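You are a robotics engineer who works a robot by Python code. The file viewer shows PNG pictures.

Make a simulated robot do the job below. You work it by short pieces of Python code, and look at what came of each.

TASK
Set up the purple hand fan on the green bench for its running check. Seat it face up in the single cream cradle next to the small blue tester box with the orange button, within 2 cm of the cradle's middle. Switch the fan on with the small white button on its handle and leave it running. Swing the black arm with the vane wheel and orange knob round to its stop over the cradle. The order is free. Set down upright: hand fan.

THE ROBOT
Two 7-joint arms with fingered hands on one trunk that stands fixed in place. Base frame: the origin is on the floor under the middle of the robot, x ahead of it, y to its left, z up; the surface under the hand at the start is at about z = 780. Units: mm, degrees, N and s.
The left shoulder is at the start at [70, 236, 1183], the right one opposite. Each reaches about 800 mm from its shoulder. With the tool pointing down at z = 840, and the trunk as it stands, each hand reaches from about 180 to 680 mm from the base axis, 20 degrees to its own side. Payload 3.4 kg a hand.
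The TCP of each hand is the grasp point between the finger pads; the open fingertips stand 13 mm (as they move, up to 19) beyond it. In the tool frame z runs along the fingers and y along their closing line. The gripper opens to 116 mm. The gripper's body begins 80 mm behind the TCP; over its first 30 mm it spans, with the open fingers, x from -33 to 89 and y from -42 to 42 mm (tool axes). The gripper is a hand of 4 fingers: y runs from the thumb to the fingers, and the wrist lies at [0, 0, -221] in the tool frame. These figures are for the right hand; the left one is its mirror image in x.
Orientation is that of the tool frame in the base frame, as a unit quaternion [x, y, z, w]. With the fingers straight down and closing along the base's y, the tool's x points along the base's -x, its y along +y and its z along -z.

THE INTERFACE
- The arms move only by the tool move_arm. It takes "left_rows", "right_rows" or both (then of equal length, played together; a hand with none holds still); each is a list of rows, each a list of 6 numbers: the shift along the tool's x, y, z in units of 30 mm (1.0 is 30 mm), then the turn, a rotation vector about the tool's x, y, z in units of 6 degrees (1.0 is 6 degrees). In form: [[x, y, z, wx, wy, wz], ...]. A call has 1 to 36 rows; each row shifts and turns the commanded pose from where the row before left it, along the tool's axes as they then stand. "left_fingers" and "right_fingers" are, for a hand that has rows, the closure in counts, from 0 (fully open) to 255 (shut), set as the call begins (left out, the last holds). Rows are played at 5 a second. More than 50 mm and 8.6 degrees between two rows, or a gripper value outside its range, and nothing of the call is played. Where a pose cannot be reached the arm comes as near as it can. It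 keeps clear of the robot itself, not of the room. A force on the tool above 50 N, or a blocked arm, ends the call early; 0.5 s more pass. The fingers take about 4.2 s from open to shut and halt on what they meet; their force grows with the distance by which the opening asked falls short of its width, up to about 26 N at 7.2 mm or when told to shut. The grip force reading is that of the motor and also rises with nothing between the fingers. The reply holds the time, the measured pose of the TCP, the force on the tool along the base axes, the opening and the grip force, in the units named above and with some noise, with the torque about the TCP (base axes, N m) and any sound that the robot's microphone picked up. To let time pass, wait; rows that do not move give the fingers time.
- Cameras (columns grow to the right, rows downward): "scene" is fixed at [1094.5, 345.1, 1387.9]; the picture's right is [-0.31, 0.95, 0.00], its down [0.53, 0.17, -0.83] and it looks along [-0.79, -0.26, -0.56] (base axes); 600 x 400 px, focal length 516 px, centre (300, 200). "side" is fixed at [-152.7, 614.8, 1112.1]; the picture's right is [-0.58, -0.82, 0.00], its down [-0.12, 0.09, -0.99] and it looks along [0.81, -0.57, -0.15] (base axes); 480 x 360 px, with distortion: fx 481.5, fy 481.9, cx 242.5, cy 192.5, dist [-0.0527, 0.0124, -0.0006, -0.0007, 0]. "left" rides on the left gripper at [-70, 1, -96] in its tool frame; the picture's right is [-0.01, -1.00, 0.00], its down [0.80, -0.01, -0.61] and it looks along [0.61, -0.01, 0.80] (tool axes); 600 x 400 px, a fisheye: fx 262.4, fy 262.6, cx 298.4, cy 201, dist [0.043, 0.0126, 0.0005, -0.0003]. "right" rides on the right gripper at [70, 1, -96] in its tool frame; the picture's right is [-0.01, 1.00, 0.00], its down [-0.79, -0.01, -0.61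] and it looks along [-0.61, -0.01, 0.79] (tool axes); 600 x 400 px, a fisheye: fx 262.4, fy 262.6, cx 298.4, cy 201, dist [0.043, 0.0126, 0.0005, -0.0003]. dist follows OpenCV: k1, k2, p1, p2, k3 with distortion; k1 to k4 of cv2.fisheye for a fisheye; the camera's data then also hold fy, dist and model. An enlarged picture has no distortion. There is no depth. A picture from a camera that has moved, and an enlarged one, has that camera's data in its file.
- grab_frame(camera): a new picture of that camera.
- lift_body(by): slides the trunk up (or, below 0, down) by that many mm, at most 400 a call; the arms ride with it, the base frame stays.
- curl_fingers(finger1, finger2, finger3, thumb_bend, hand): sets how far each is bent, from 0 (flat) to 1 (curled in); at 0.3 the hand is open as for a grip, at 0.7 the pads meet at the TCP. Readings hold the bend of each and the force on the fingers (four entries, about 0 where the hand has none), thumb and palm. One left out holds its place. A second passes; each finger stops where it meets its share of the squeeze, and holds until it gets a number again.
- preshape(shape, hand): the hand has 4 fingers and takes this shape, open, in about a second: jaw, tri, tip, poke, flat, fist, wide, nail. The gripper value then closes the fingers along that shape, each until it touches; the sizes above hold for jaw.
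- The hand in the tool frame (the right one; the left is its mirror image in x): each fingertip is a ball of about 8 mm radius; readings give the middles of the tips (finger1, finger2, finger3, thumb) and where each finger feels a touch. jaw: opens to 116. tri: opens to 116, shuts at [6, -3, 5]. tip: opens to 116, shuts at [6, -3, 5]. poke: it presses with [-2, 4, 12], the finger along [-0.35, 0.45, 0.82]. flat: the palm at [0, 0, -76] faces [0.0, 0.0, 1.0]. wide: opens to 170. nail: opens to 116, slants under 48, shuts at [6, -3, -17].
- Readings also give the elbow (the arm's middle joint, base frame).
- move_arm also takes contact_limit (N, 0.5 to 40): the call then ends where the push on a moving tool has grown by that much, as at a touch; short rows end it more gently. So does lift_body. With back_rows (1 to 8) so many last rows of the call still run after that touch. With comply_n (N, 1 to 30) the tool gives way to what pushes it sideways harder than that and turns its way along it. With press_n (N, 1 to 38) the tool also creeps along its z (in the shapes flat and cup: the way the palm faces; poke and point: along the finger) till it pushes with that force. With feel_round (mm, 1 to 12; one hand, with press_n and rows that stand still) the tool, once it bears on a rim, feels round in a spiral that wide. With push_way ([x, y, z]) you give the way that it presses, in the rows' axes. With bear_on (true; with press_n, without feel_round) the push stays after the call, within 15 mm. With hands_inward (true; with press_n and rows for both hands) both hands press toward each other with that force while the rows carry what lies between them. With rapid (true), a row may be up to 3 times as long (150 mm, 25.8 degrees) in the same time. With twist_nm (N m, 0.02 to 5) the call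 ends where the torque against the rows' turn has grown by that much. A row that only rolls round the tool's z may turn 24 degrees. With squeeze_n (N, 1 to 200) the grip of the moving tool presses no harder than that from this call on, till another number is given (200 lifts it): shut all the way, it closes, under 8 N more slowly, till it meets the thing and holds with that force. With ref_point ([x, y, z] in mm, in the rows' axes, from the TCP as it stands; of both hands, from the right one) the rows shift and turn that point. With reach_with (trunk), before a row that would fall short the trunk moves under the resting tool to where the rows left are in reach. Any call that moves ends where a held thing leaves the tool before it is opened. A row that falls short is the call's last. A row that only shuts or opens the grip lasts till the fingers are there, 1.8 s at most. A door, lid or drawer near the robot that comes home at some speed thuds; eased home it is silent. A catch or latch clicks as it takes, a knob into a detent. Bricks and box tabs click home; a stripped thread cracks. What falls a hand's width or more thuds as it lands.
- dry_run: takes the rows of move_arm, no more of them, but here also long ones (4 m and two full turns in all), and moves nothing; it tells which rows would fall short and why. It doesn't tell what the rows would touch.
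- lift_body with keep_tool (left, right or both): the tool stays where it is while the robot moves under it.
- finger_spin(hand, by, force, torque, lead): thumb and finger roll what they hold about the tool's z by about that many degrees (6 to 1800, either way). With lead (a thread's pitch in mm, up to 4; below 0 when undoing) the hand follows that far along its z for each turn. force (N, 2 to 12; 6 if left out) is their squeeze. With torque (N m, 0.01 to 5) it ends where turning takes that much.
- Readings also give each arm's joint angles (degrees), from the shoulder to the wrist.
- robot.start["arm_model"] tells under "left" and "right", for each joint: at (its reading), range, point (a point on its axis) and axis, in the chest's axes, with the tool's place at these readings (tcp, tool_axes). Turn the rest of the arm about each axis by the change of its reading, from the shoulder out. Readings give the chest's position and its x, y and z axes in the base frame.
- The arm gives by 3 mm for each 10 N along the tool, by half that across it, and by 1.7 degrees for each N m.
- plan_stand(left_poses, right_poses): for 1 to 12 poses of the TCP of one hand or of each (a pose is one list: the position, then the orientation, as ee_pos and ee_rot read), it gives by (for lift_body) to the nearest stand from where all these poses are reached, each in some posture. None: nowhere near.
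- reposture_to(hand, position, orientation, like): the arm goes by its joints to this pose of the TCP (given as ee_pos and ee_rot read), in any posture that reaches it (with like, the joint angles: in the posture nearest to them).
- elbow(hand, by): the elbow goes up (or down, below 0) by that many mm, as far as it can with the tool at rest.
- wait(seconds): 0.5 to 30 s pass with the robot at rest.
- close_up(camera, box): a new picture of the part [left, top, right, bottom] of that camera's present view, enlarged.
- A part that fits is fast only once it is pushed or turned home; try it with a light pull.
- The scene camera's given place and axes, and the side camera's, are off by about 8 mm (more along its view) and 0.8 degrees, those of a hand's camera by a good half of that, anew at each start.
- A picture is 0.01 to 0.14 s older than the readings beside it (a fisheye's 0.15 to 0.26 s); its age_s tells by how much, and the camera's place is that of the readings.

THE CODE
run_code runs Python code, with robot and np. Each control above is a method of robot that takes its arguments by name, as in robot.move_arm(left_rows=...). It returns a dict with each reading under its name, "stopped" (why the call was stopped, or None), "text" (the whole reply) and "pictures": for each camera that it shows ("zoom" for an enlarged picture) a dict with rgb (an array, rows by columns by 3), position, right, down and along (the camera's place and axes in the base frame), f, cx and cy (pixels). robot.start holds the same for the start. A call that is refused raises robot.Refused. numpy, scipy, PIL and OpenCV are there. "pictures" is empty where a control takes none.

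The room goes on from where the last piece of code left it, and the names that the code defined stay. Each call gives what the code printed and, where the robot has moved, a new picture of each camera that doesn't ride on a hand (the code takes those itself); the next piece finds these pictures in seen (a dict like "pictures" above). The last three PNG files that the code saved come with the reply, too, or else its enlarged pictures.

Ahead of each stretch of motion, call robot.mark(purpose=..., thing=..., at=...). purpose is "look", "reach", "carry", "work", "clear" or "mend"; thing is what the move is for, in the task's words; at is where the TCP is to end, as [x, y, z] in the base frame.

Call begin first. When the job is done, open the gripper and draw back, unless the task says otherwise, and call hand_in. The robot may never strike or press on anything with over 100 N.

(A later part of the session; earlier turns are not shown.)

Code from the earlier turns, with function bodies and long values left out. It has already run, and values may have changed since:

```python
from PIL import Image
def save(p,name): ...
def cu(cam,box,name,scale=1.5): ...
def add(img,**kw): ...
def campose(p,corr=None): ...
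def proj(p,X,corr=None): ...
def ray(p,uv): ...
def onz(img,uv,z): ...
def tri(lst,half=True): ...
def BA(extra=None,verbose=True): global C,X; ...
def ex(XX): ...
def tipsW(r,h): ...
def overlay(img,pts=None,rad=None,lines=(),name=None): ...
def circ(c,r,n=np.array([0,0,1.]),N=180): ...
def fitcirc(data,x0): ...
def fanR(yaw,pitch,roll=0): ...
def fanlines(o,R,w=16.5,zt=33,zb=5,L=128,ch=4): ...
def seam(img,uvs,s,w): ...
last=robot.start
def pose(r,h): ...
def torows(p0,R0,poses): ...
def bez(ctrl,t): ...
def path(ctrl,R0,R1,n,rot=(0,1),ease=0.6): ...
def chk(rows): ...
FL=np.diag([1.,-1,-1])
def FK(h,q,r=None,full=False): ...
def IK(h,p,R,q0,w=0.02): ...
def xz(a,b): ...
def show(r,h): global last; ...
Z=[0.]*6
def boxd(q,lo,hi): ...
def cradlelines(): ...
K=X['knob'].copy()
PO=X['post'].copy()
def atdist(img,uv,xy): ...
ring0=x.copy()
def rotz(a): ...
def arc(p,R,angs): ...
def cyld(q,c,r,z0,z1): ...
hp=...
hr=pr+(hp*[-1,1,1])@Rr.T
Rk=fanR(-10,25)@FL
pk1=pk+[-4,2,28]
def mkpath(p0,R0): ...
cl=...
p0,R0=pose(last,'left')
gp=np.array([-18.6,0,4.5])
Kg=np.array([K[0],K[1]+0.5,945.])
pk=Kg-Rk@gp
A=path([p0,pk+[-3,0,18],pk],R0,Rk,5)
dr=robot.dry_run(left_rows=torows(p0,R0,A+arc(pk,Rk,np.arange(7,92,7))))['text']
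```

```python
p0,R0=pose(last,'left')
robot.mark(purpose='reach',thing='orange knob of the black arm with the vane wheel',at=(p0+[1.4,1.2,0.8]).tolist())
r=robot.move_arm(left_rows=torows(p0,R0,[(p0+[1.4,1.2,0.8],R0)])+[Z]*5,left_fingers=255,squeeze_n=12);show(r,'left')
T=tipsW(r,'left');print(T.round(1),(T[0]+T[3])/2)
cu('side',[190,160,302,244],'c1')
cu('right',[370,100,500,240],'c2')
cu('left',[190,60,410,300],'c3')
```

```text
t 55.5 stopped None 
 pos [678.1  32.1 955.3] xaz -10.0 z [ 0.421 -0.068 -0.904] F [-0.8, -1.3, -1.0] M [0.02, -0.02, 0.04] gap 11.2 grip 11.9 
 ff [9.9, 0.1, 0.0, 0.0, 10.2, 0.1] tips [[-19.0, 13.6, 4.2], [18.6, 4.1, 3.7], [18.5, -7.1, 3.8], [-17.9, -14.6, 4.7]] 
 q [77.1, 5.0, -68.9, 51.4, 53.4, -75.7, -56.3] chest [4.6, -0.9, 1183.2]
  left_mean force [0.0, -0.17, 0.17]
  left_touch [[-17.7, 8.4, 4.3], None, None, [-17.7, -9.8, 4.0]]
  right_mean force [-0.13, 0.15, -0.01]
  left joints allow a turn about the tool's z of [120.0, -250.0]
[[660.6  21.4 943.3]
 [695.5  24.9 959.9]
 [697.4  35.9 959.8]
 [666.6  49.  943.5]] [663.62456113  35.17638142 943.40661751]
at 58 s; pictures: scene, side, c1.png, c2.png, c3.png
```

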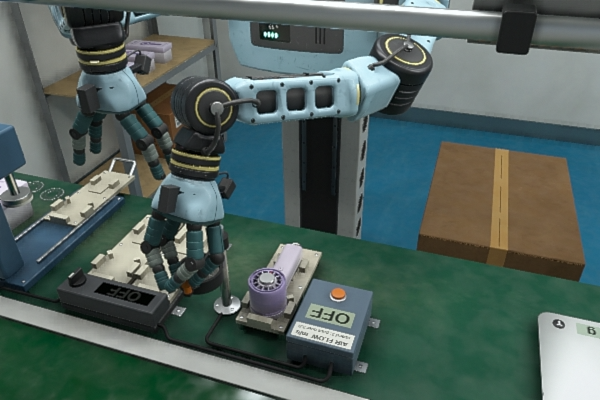

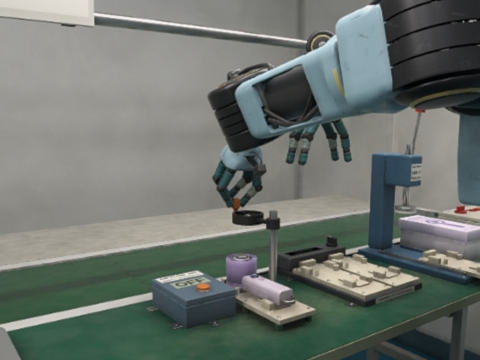

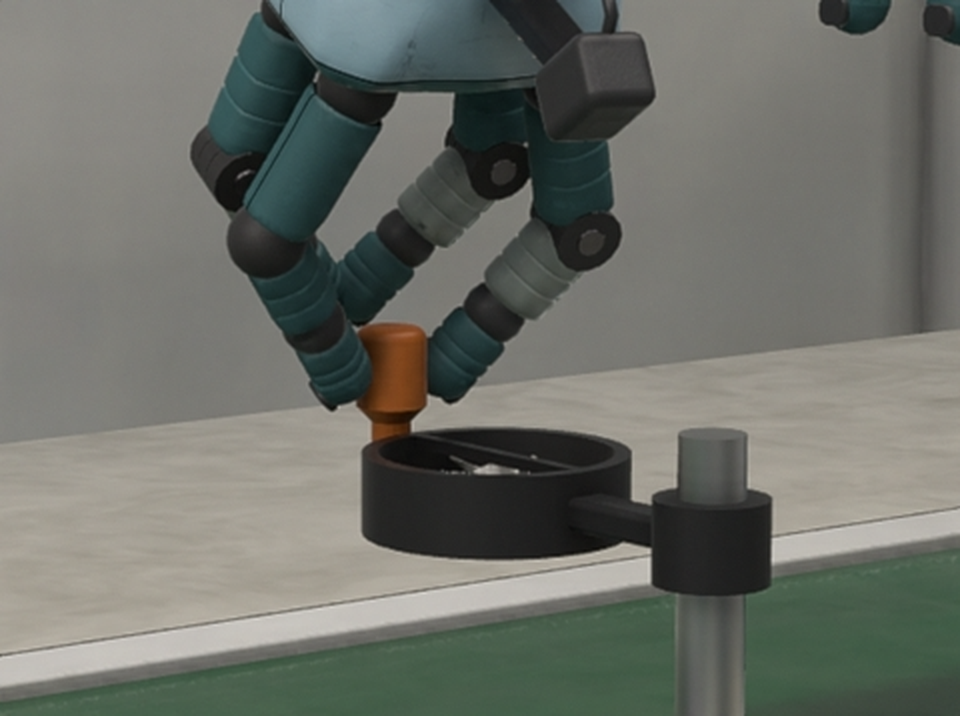

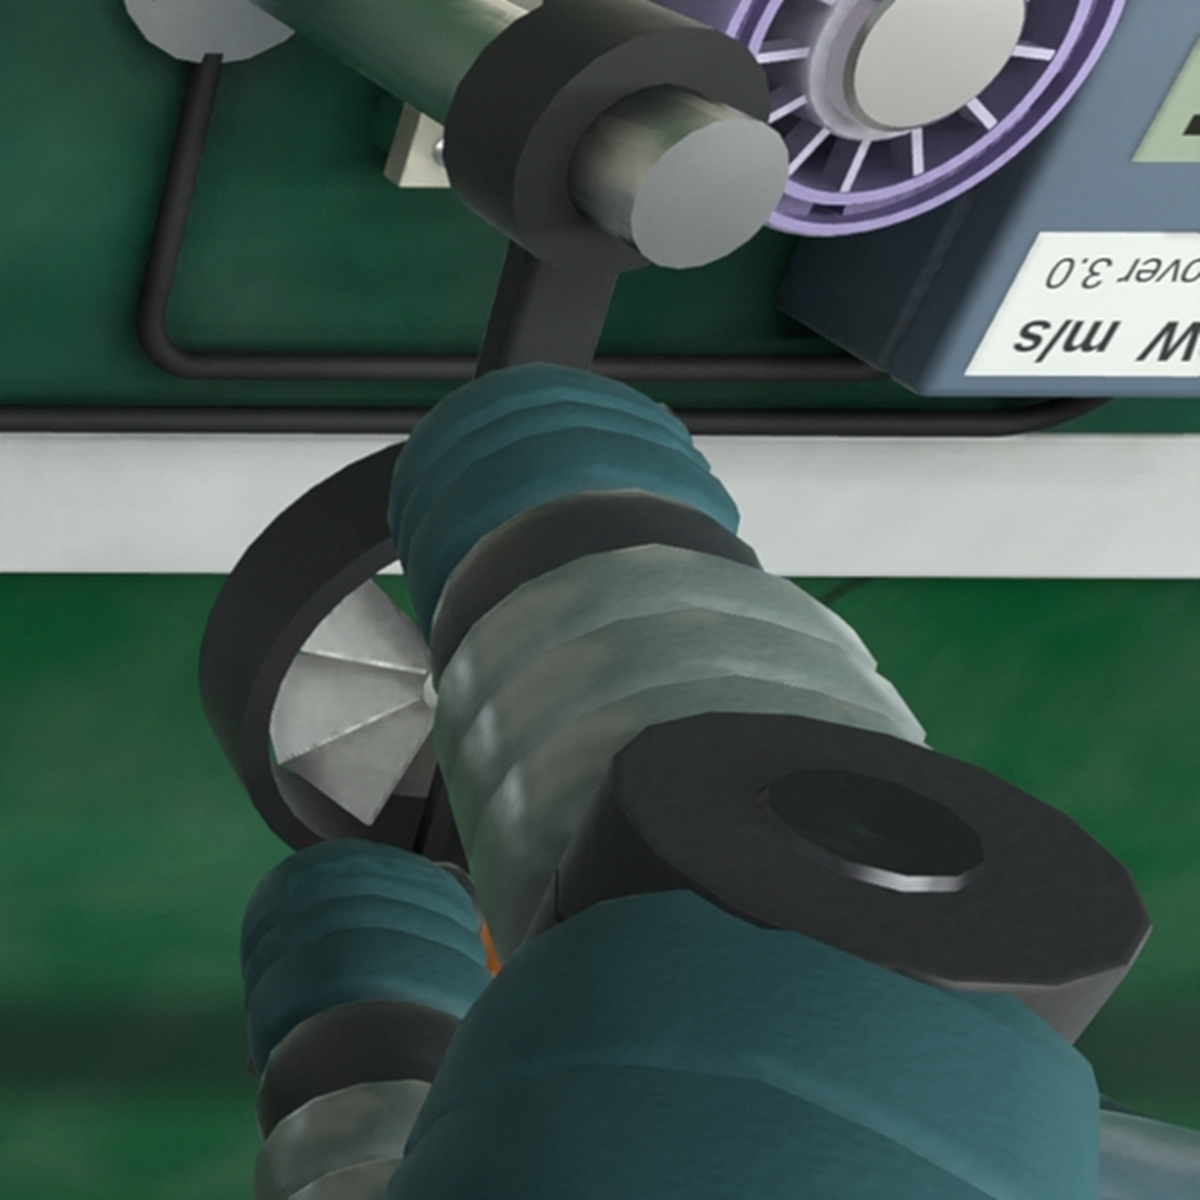

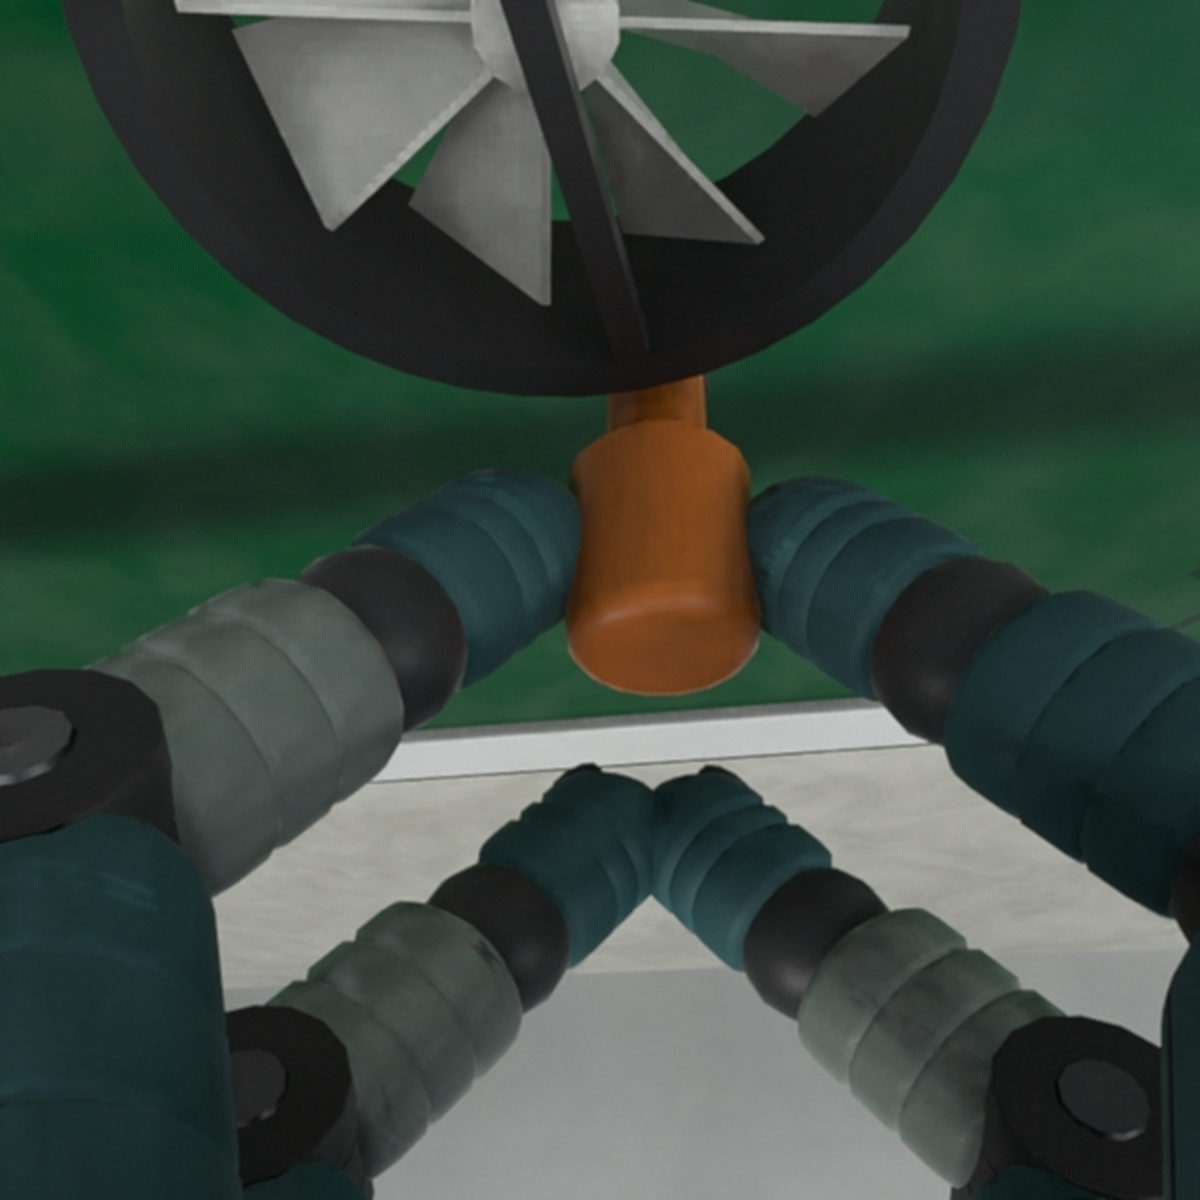

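```python
p0,R0=pose(last,'left');ps,Rs=p0,R0
angs=np.r_[2,np.arange(5,76,5),78.5,81,82.5,83.5,83.5+0.7*np.arange(1,13)]
A=arc(p0,R0,angs);rows=torows(p0,R0,A);chk(rows)
robot.mark(purpose='work',thing='black arm with the vane wheel and orange knob',at=arc(p0,R0,[85])[0][0].tolist())
r=robot.move_arm(left_rows=rows,contact_limit=6);show(r,'left')
T=tipsW(r,'left');m=(T[0]+T[3])/2;print(m,np.linalg.norm((m-PO)[:2]),np.degrees(np.arctan2(*(m-PO)[[1,0]])))
cu('side',[180,185,320,290],'c1')
cu('scene',[190,190,355,300],'c2')
cu('left',[190,20,410,300],'c3')
```

```text
32 rows, max mm 11.2 deg 5.0
t 68.1 stopped stopped in row 26 (left hand): the force on the tool changed by as much as was asked; the commanded pose now lies on the row's line, as far along as the tool got 
 pos [553.7 153.4 956. ] xaz 76.7 z [ 0.093  0.417 -0.904] F [1.9, -1.4, -0.1] M [0.03, -0.04, -0.03] gap 9.3 grip 12.2 
 ff [11.5, 0.1, 0.1, 0.0, 8.4, 0.0] tips [[-18.2, 14.9, 4.6], [18.6, 4.1, 3.7], [18.5, -7.1, 3.8], [-18.0, -14.3, 5.2]] 
 q [81.1, 19.1, -81.7, 76.4, 61.1, -110.0, 39.2] chest [6.0, 0.1, 1185.2]
  left_touch [[-19.0, 9.3, 4.7], None, None, [-18.0, -8.5, 4.2]]
  left joints allow a turn about the tool's z of [210.0, -130.0]
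  heard click
  stopped in row 26 (left hand) the force on the tool changed by as much as was asked; the commanded pose now lies on the row's line, as far along as the tool got
[550.68118092 139.44877275 943.83611947] 115.61354978758816 89.47522106953996
at 70 s; pictures: scene, side, c1.png, c2.png, c3.png
```

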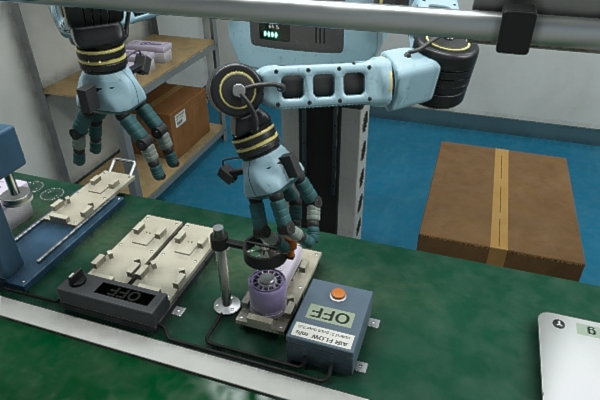

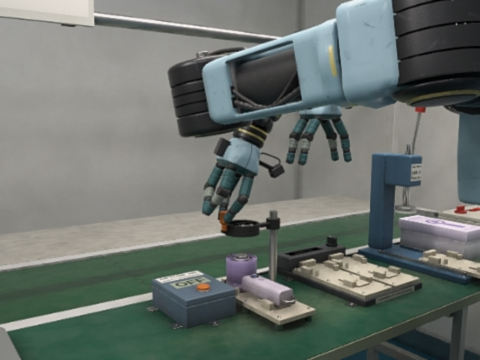

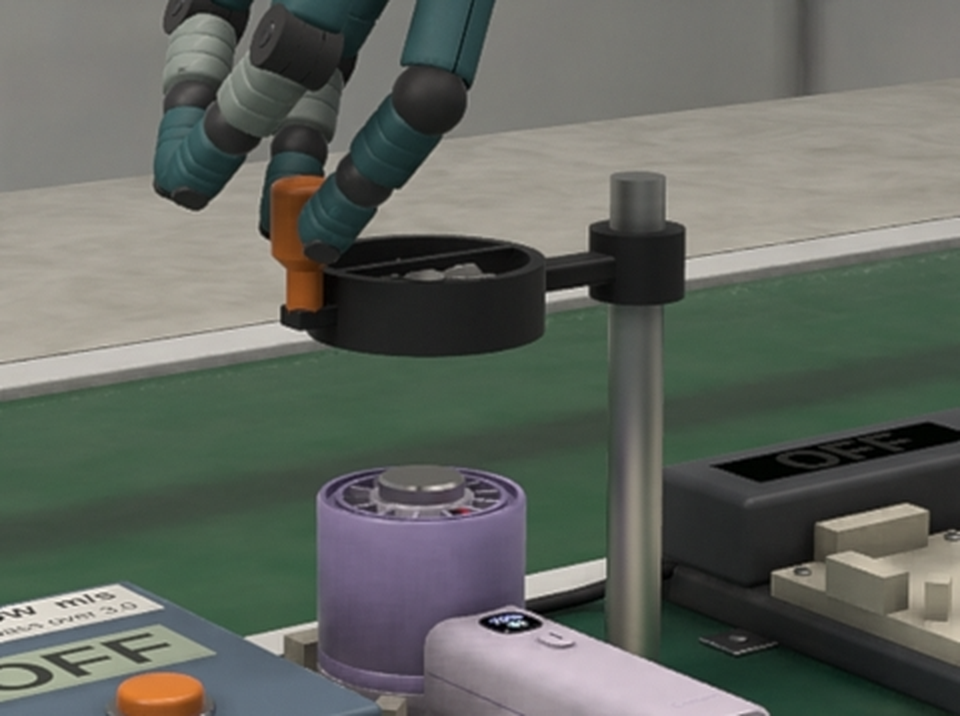

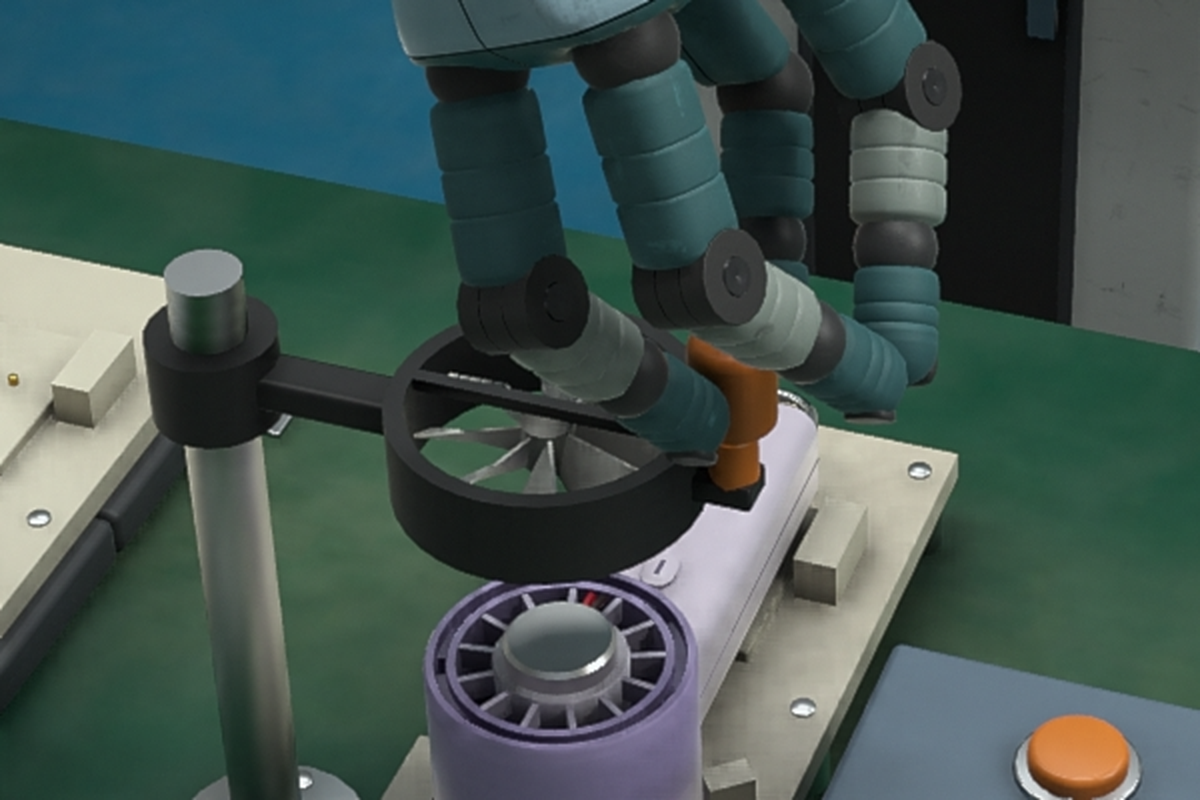

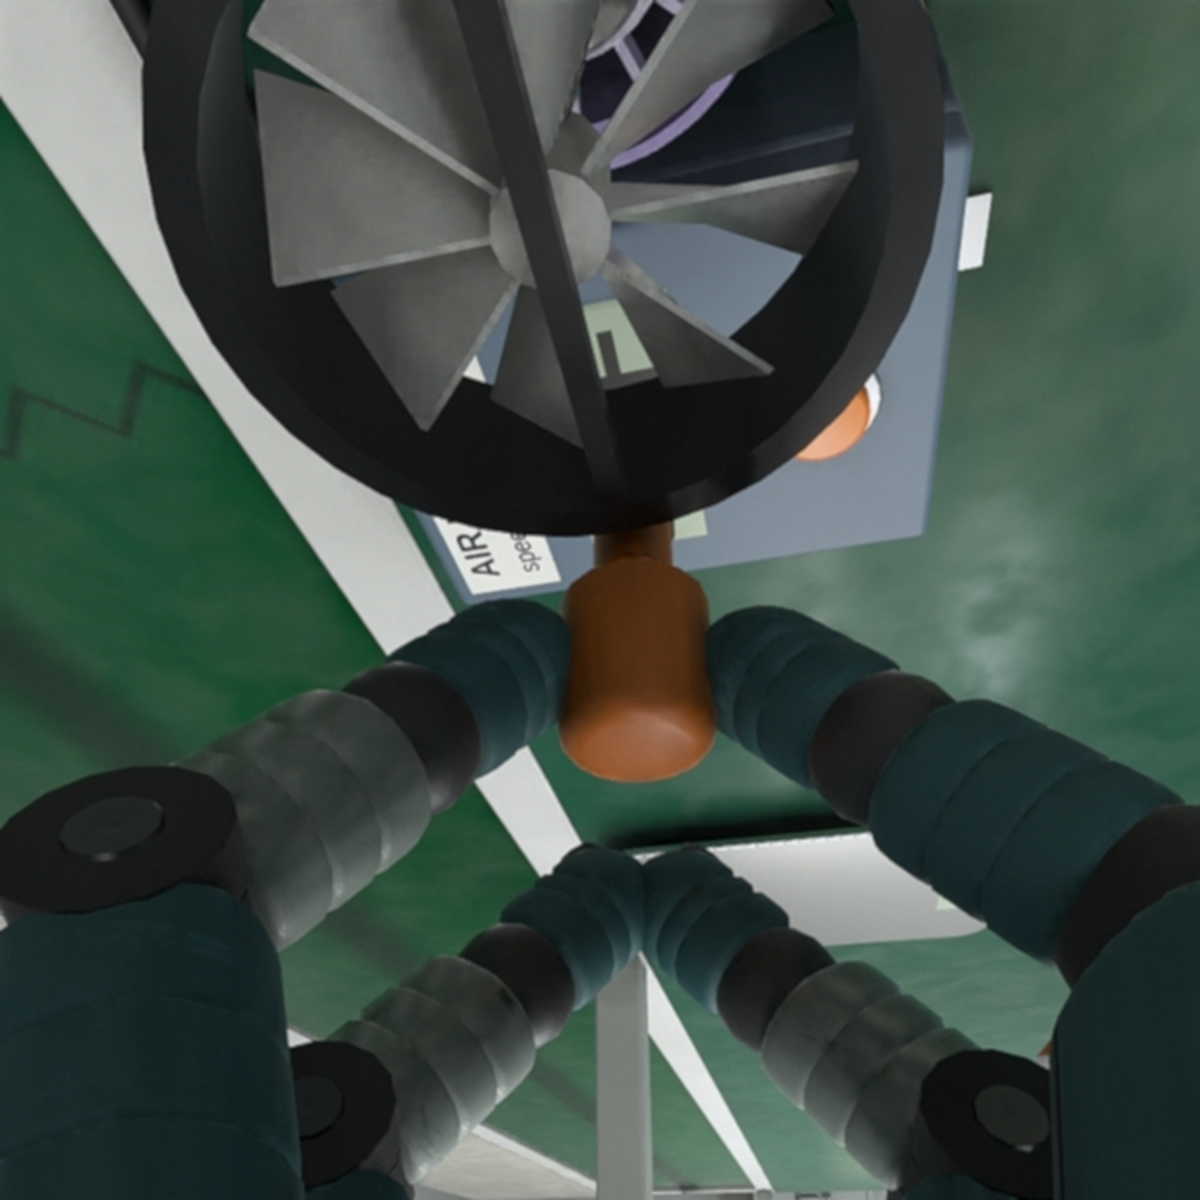

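```python
p0,R0=pose(last,'left')
pe=np.array([450,270,1000.]);Re=fanR(70,0)@FL
A=path([p0,p0+[0,3,55],[520,200,1005],pe],R0,Re,14,rot=(0.02,0.8),ease=0.7)
rows=[Z]*4+torows(p0,R0,A);chk(rows)
hp2=np.array([[x,y*w,5] for x in(-19,19) for y in(-1,1) for w in(28,40,55,66)],float)
cl=np.array([[cyld(p+hp2@R.T,ring0*0+np.array([550,99,0,0,0,0]),33,905,928)-10,cyld(p+hp2@R.T,np.array([550,138.5]),9,915,954)-10] for p,R in A]);print(cl.round(0).T)
dr=robot.dry_run(left_rows=rows)['text'];print(dr)
if dr.startswith('every') and cl.min()>4:
    robot.mark(purpose='clear',thing='black arm with the vane wheel and orange knob',at=pe.tolist())
    r=robot.move_arm(left_rows=rows,left_fingers=0);show(r,'left')
    cu('side',[170,190,362,334],'c1')
    cu('scene',[185,210,380,340],'c2')
    cu('right',[400,10,520,140],'c3')
```

```text
18 rows, max mm 17.5 deg 3.2
[[ 13.  22.  33.  45.  54.  61.  66.  72.  80.  88.  96. 104. 110. 115.]
 [  9.   8.  11.  18.  25.  31.  37.  43.  50.  60.  70.  79.  86.  91.]]
every row is in reach
left fingertips at the last pose, as now bent (base frame): [[454.0, 247.0, 997.0], [457.0, 287.0, 997.0], [447.0, 290.0, 997.0], [428.0, 258.0, 997.0]]
t 79.2 stopped None 
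 pos [ 447.2  270.9 1001.5] xaz 70.2 z [-0.004 -0.005 -1.   ] F [-1.1, -0.5, 0.0] M [-0.02, 0.04, -0.01] gap 115.6 grip 0.0 
 ff [0.1, 0.0, 0.1, 0.0, 0.0, 0.1] tips [[-18.9, 65.8, 5.5], [18.6, 67.0, 3.6], [19.5, -66.9, 4.8], [-18.3, -65.9, 5.4]] 
 q [83.8, 63.4, -75.7, 110.2, 90.7, -99.0, 26.7] chest [4.5, 0.1, 1184.6]
  left joints allow a turn about the tool's z of [190.0, -140.0]
at 82 s; pictures: scene, side, c1.png, c2.png, c3.png
```

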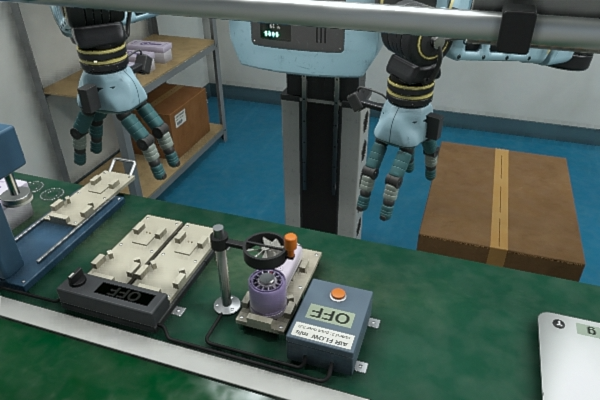

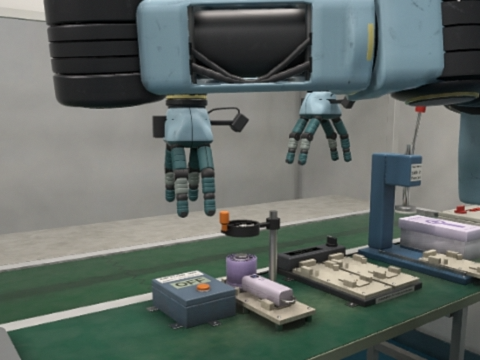

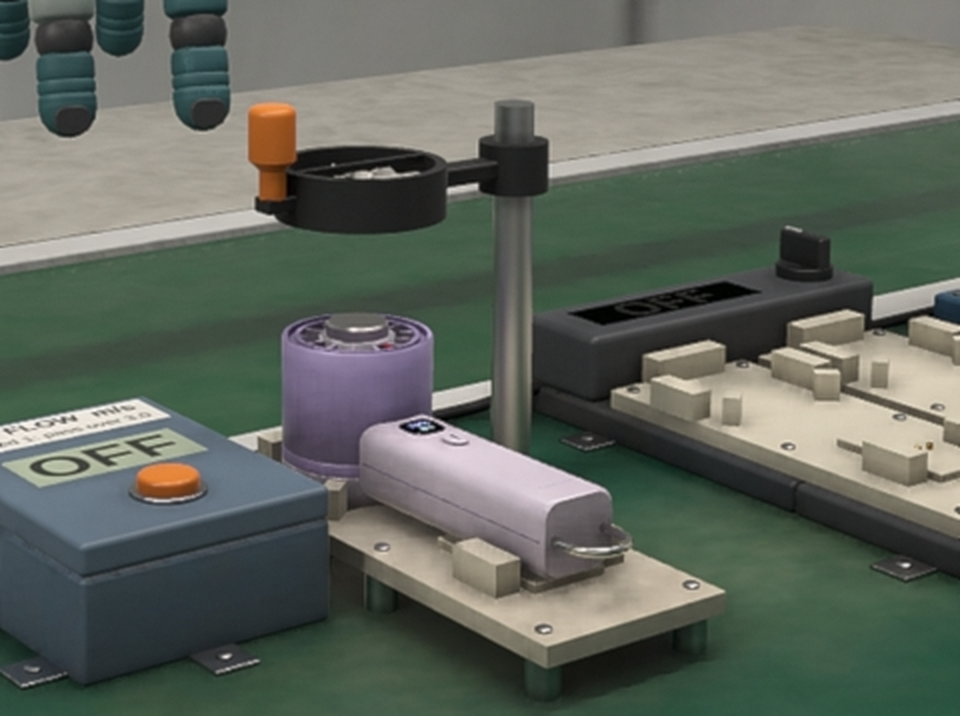

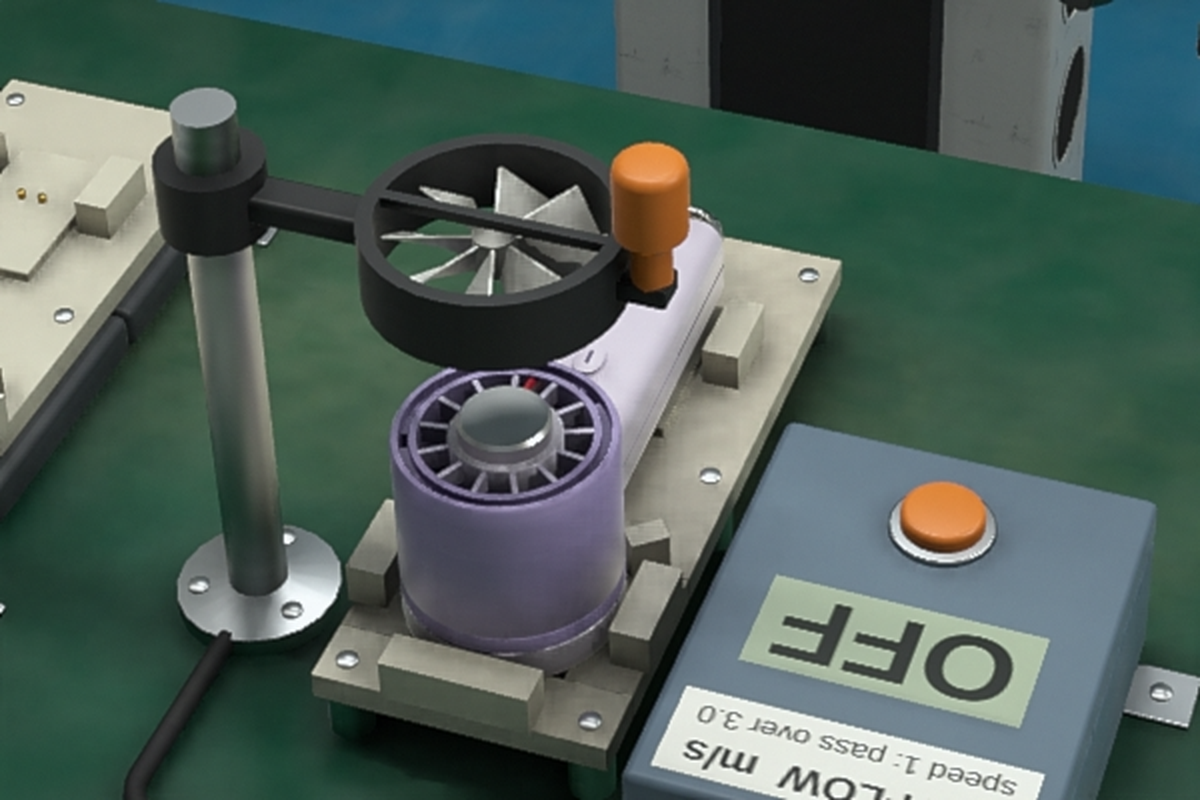

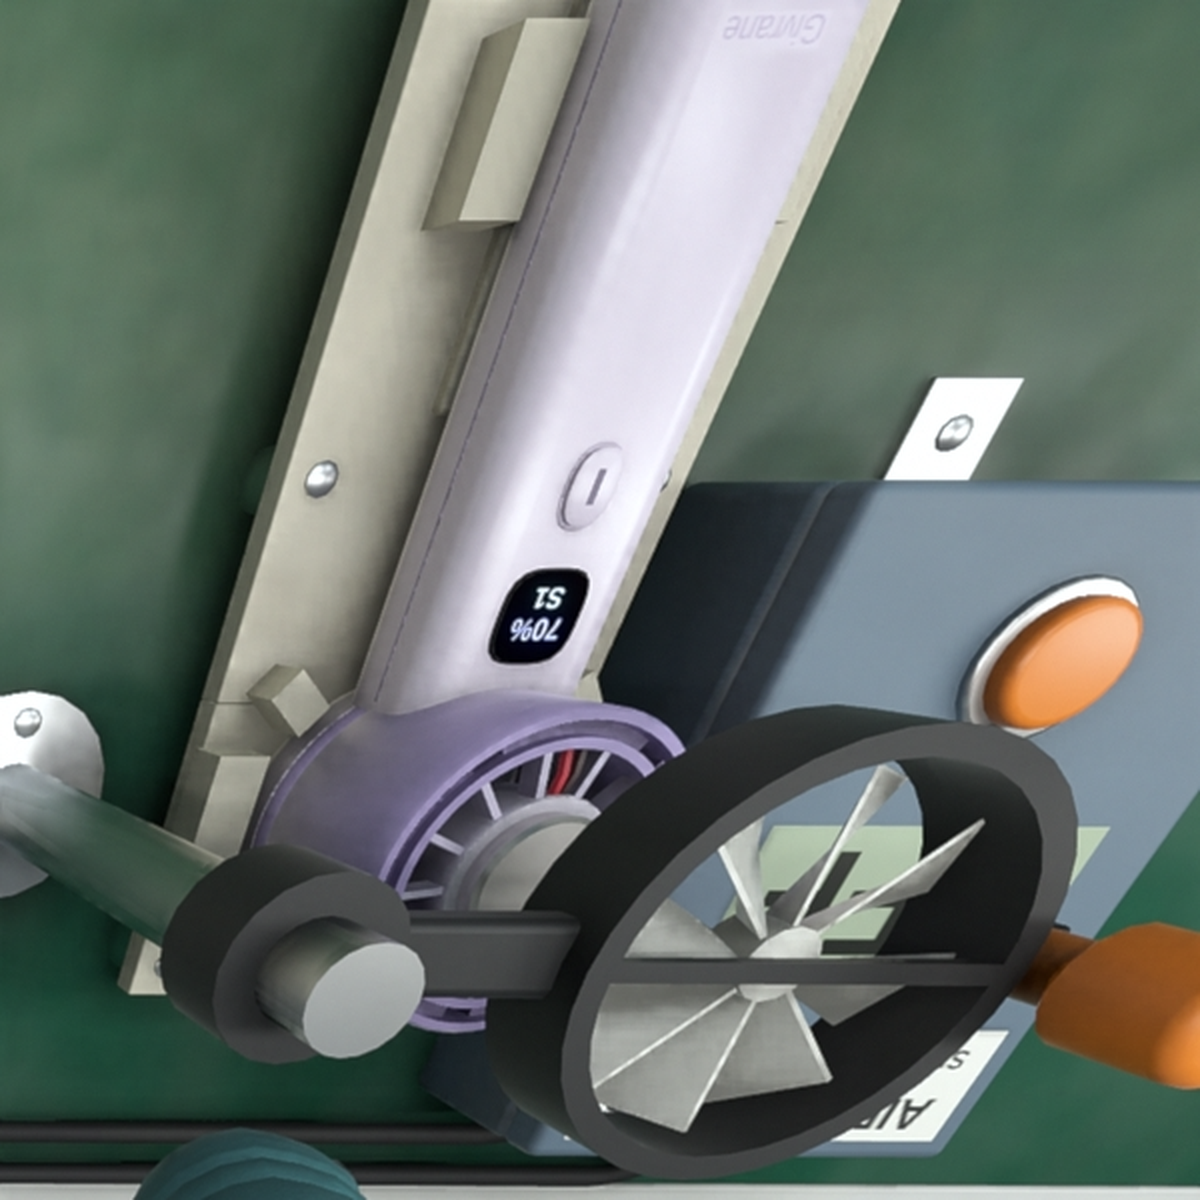

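```python
k=tri([('c1',(272,107)),('c2',(651,160))]);c=tri([('c1',(357,321)),('c2',(504,414))]);b=tri([('c1',(455,437)),('c2',(590,356)),('c3',(597,487))])
print('knob',k.round(1),np.degrees(np.arctan2(*(k-PO)[[1,0]])).round(1),'cap',c.round(1),'button',b.round(1))
import time
ims=[]
for i in range(3):
    ims.append(robot.close_up(camera='scene',box=[220,220,320,287])['pictures']['zoom']['rgb']);time.sleep(0.37)
Image.fromarray(np.hstack(ims).astype(np.uint8)).save('v.png')
```

```text
knob [549.5 139.  954.2] 90.0 cap [550.8  99.2 866.5] button [490.3  99.  836.6]
at 85 s; pictures: v.png
```

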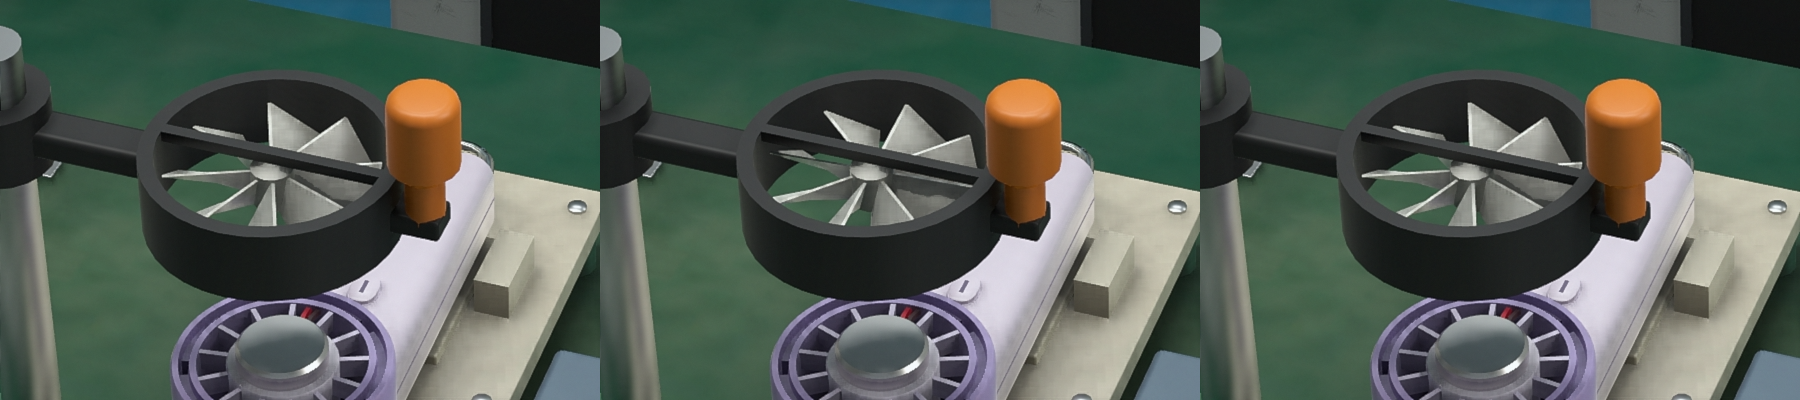

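Request:
hand_in()

```text
Handed in.
```

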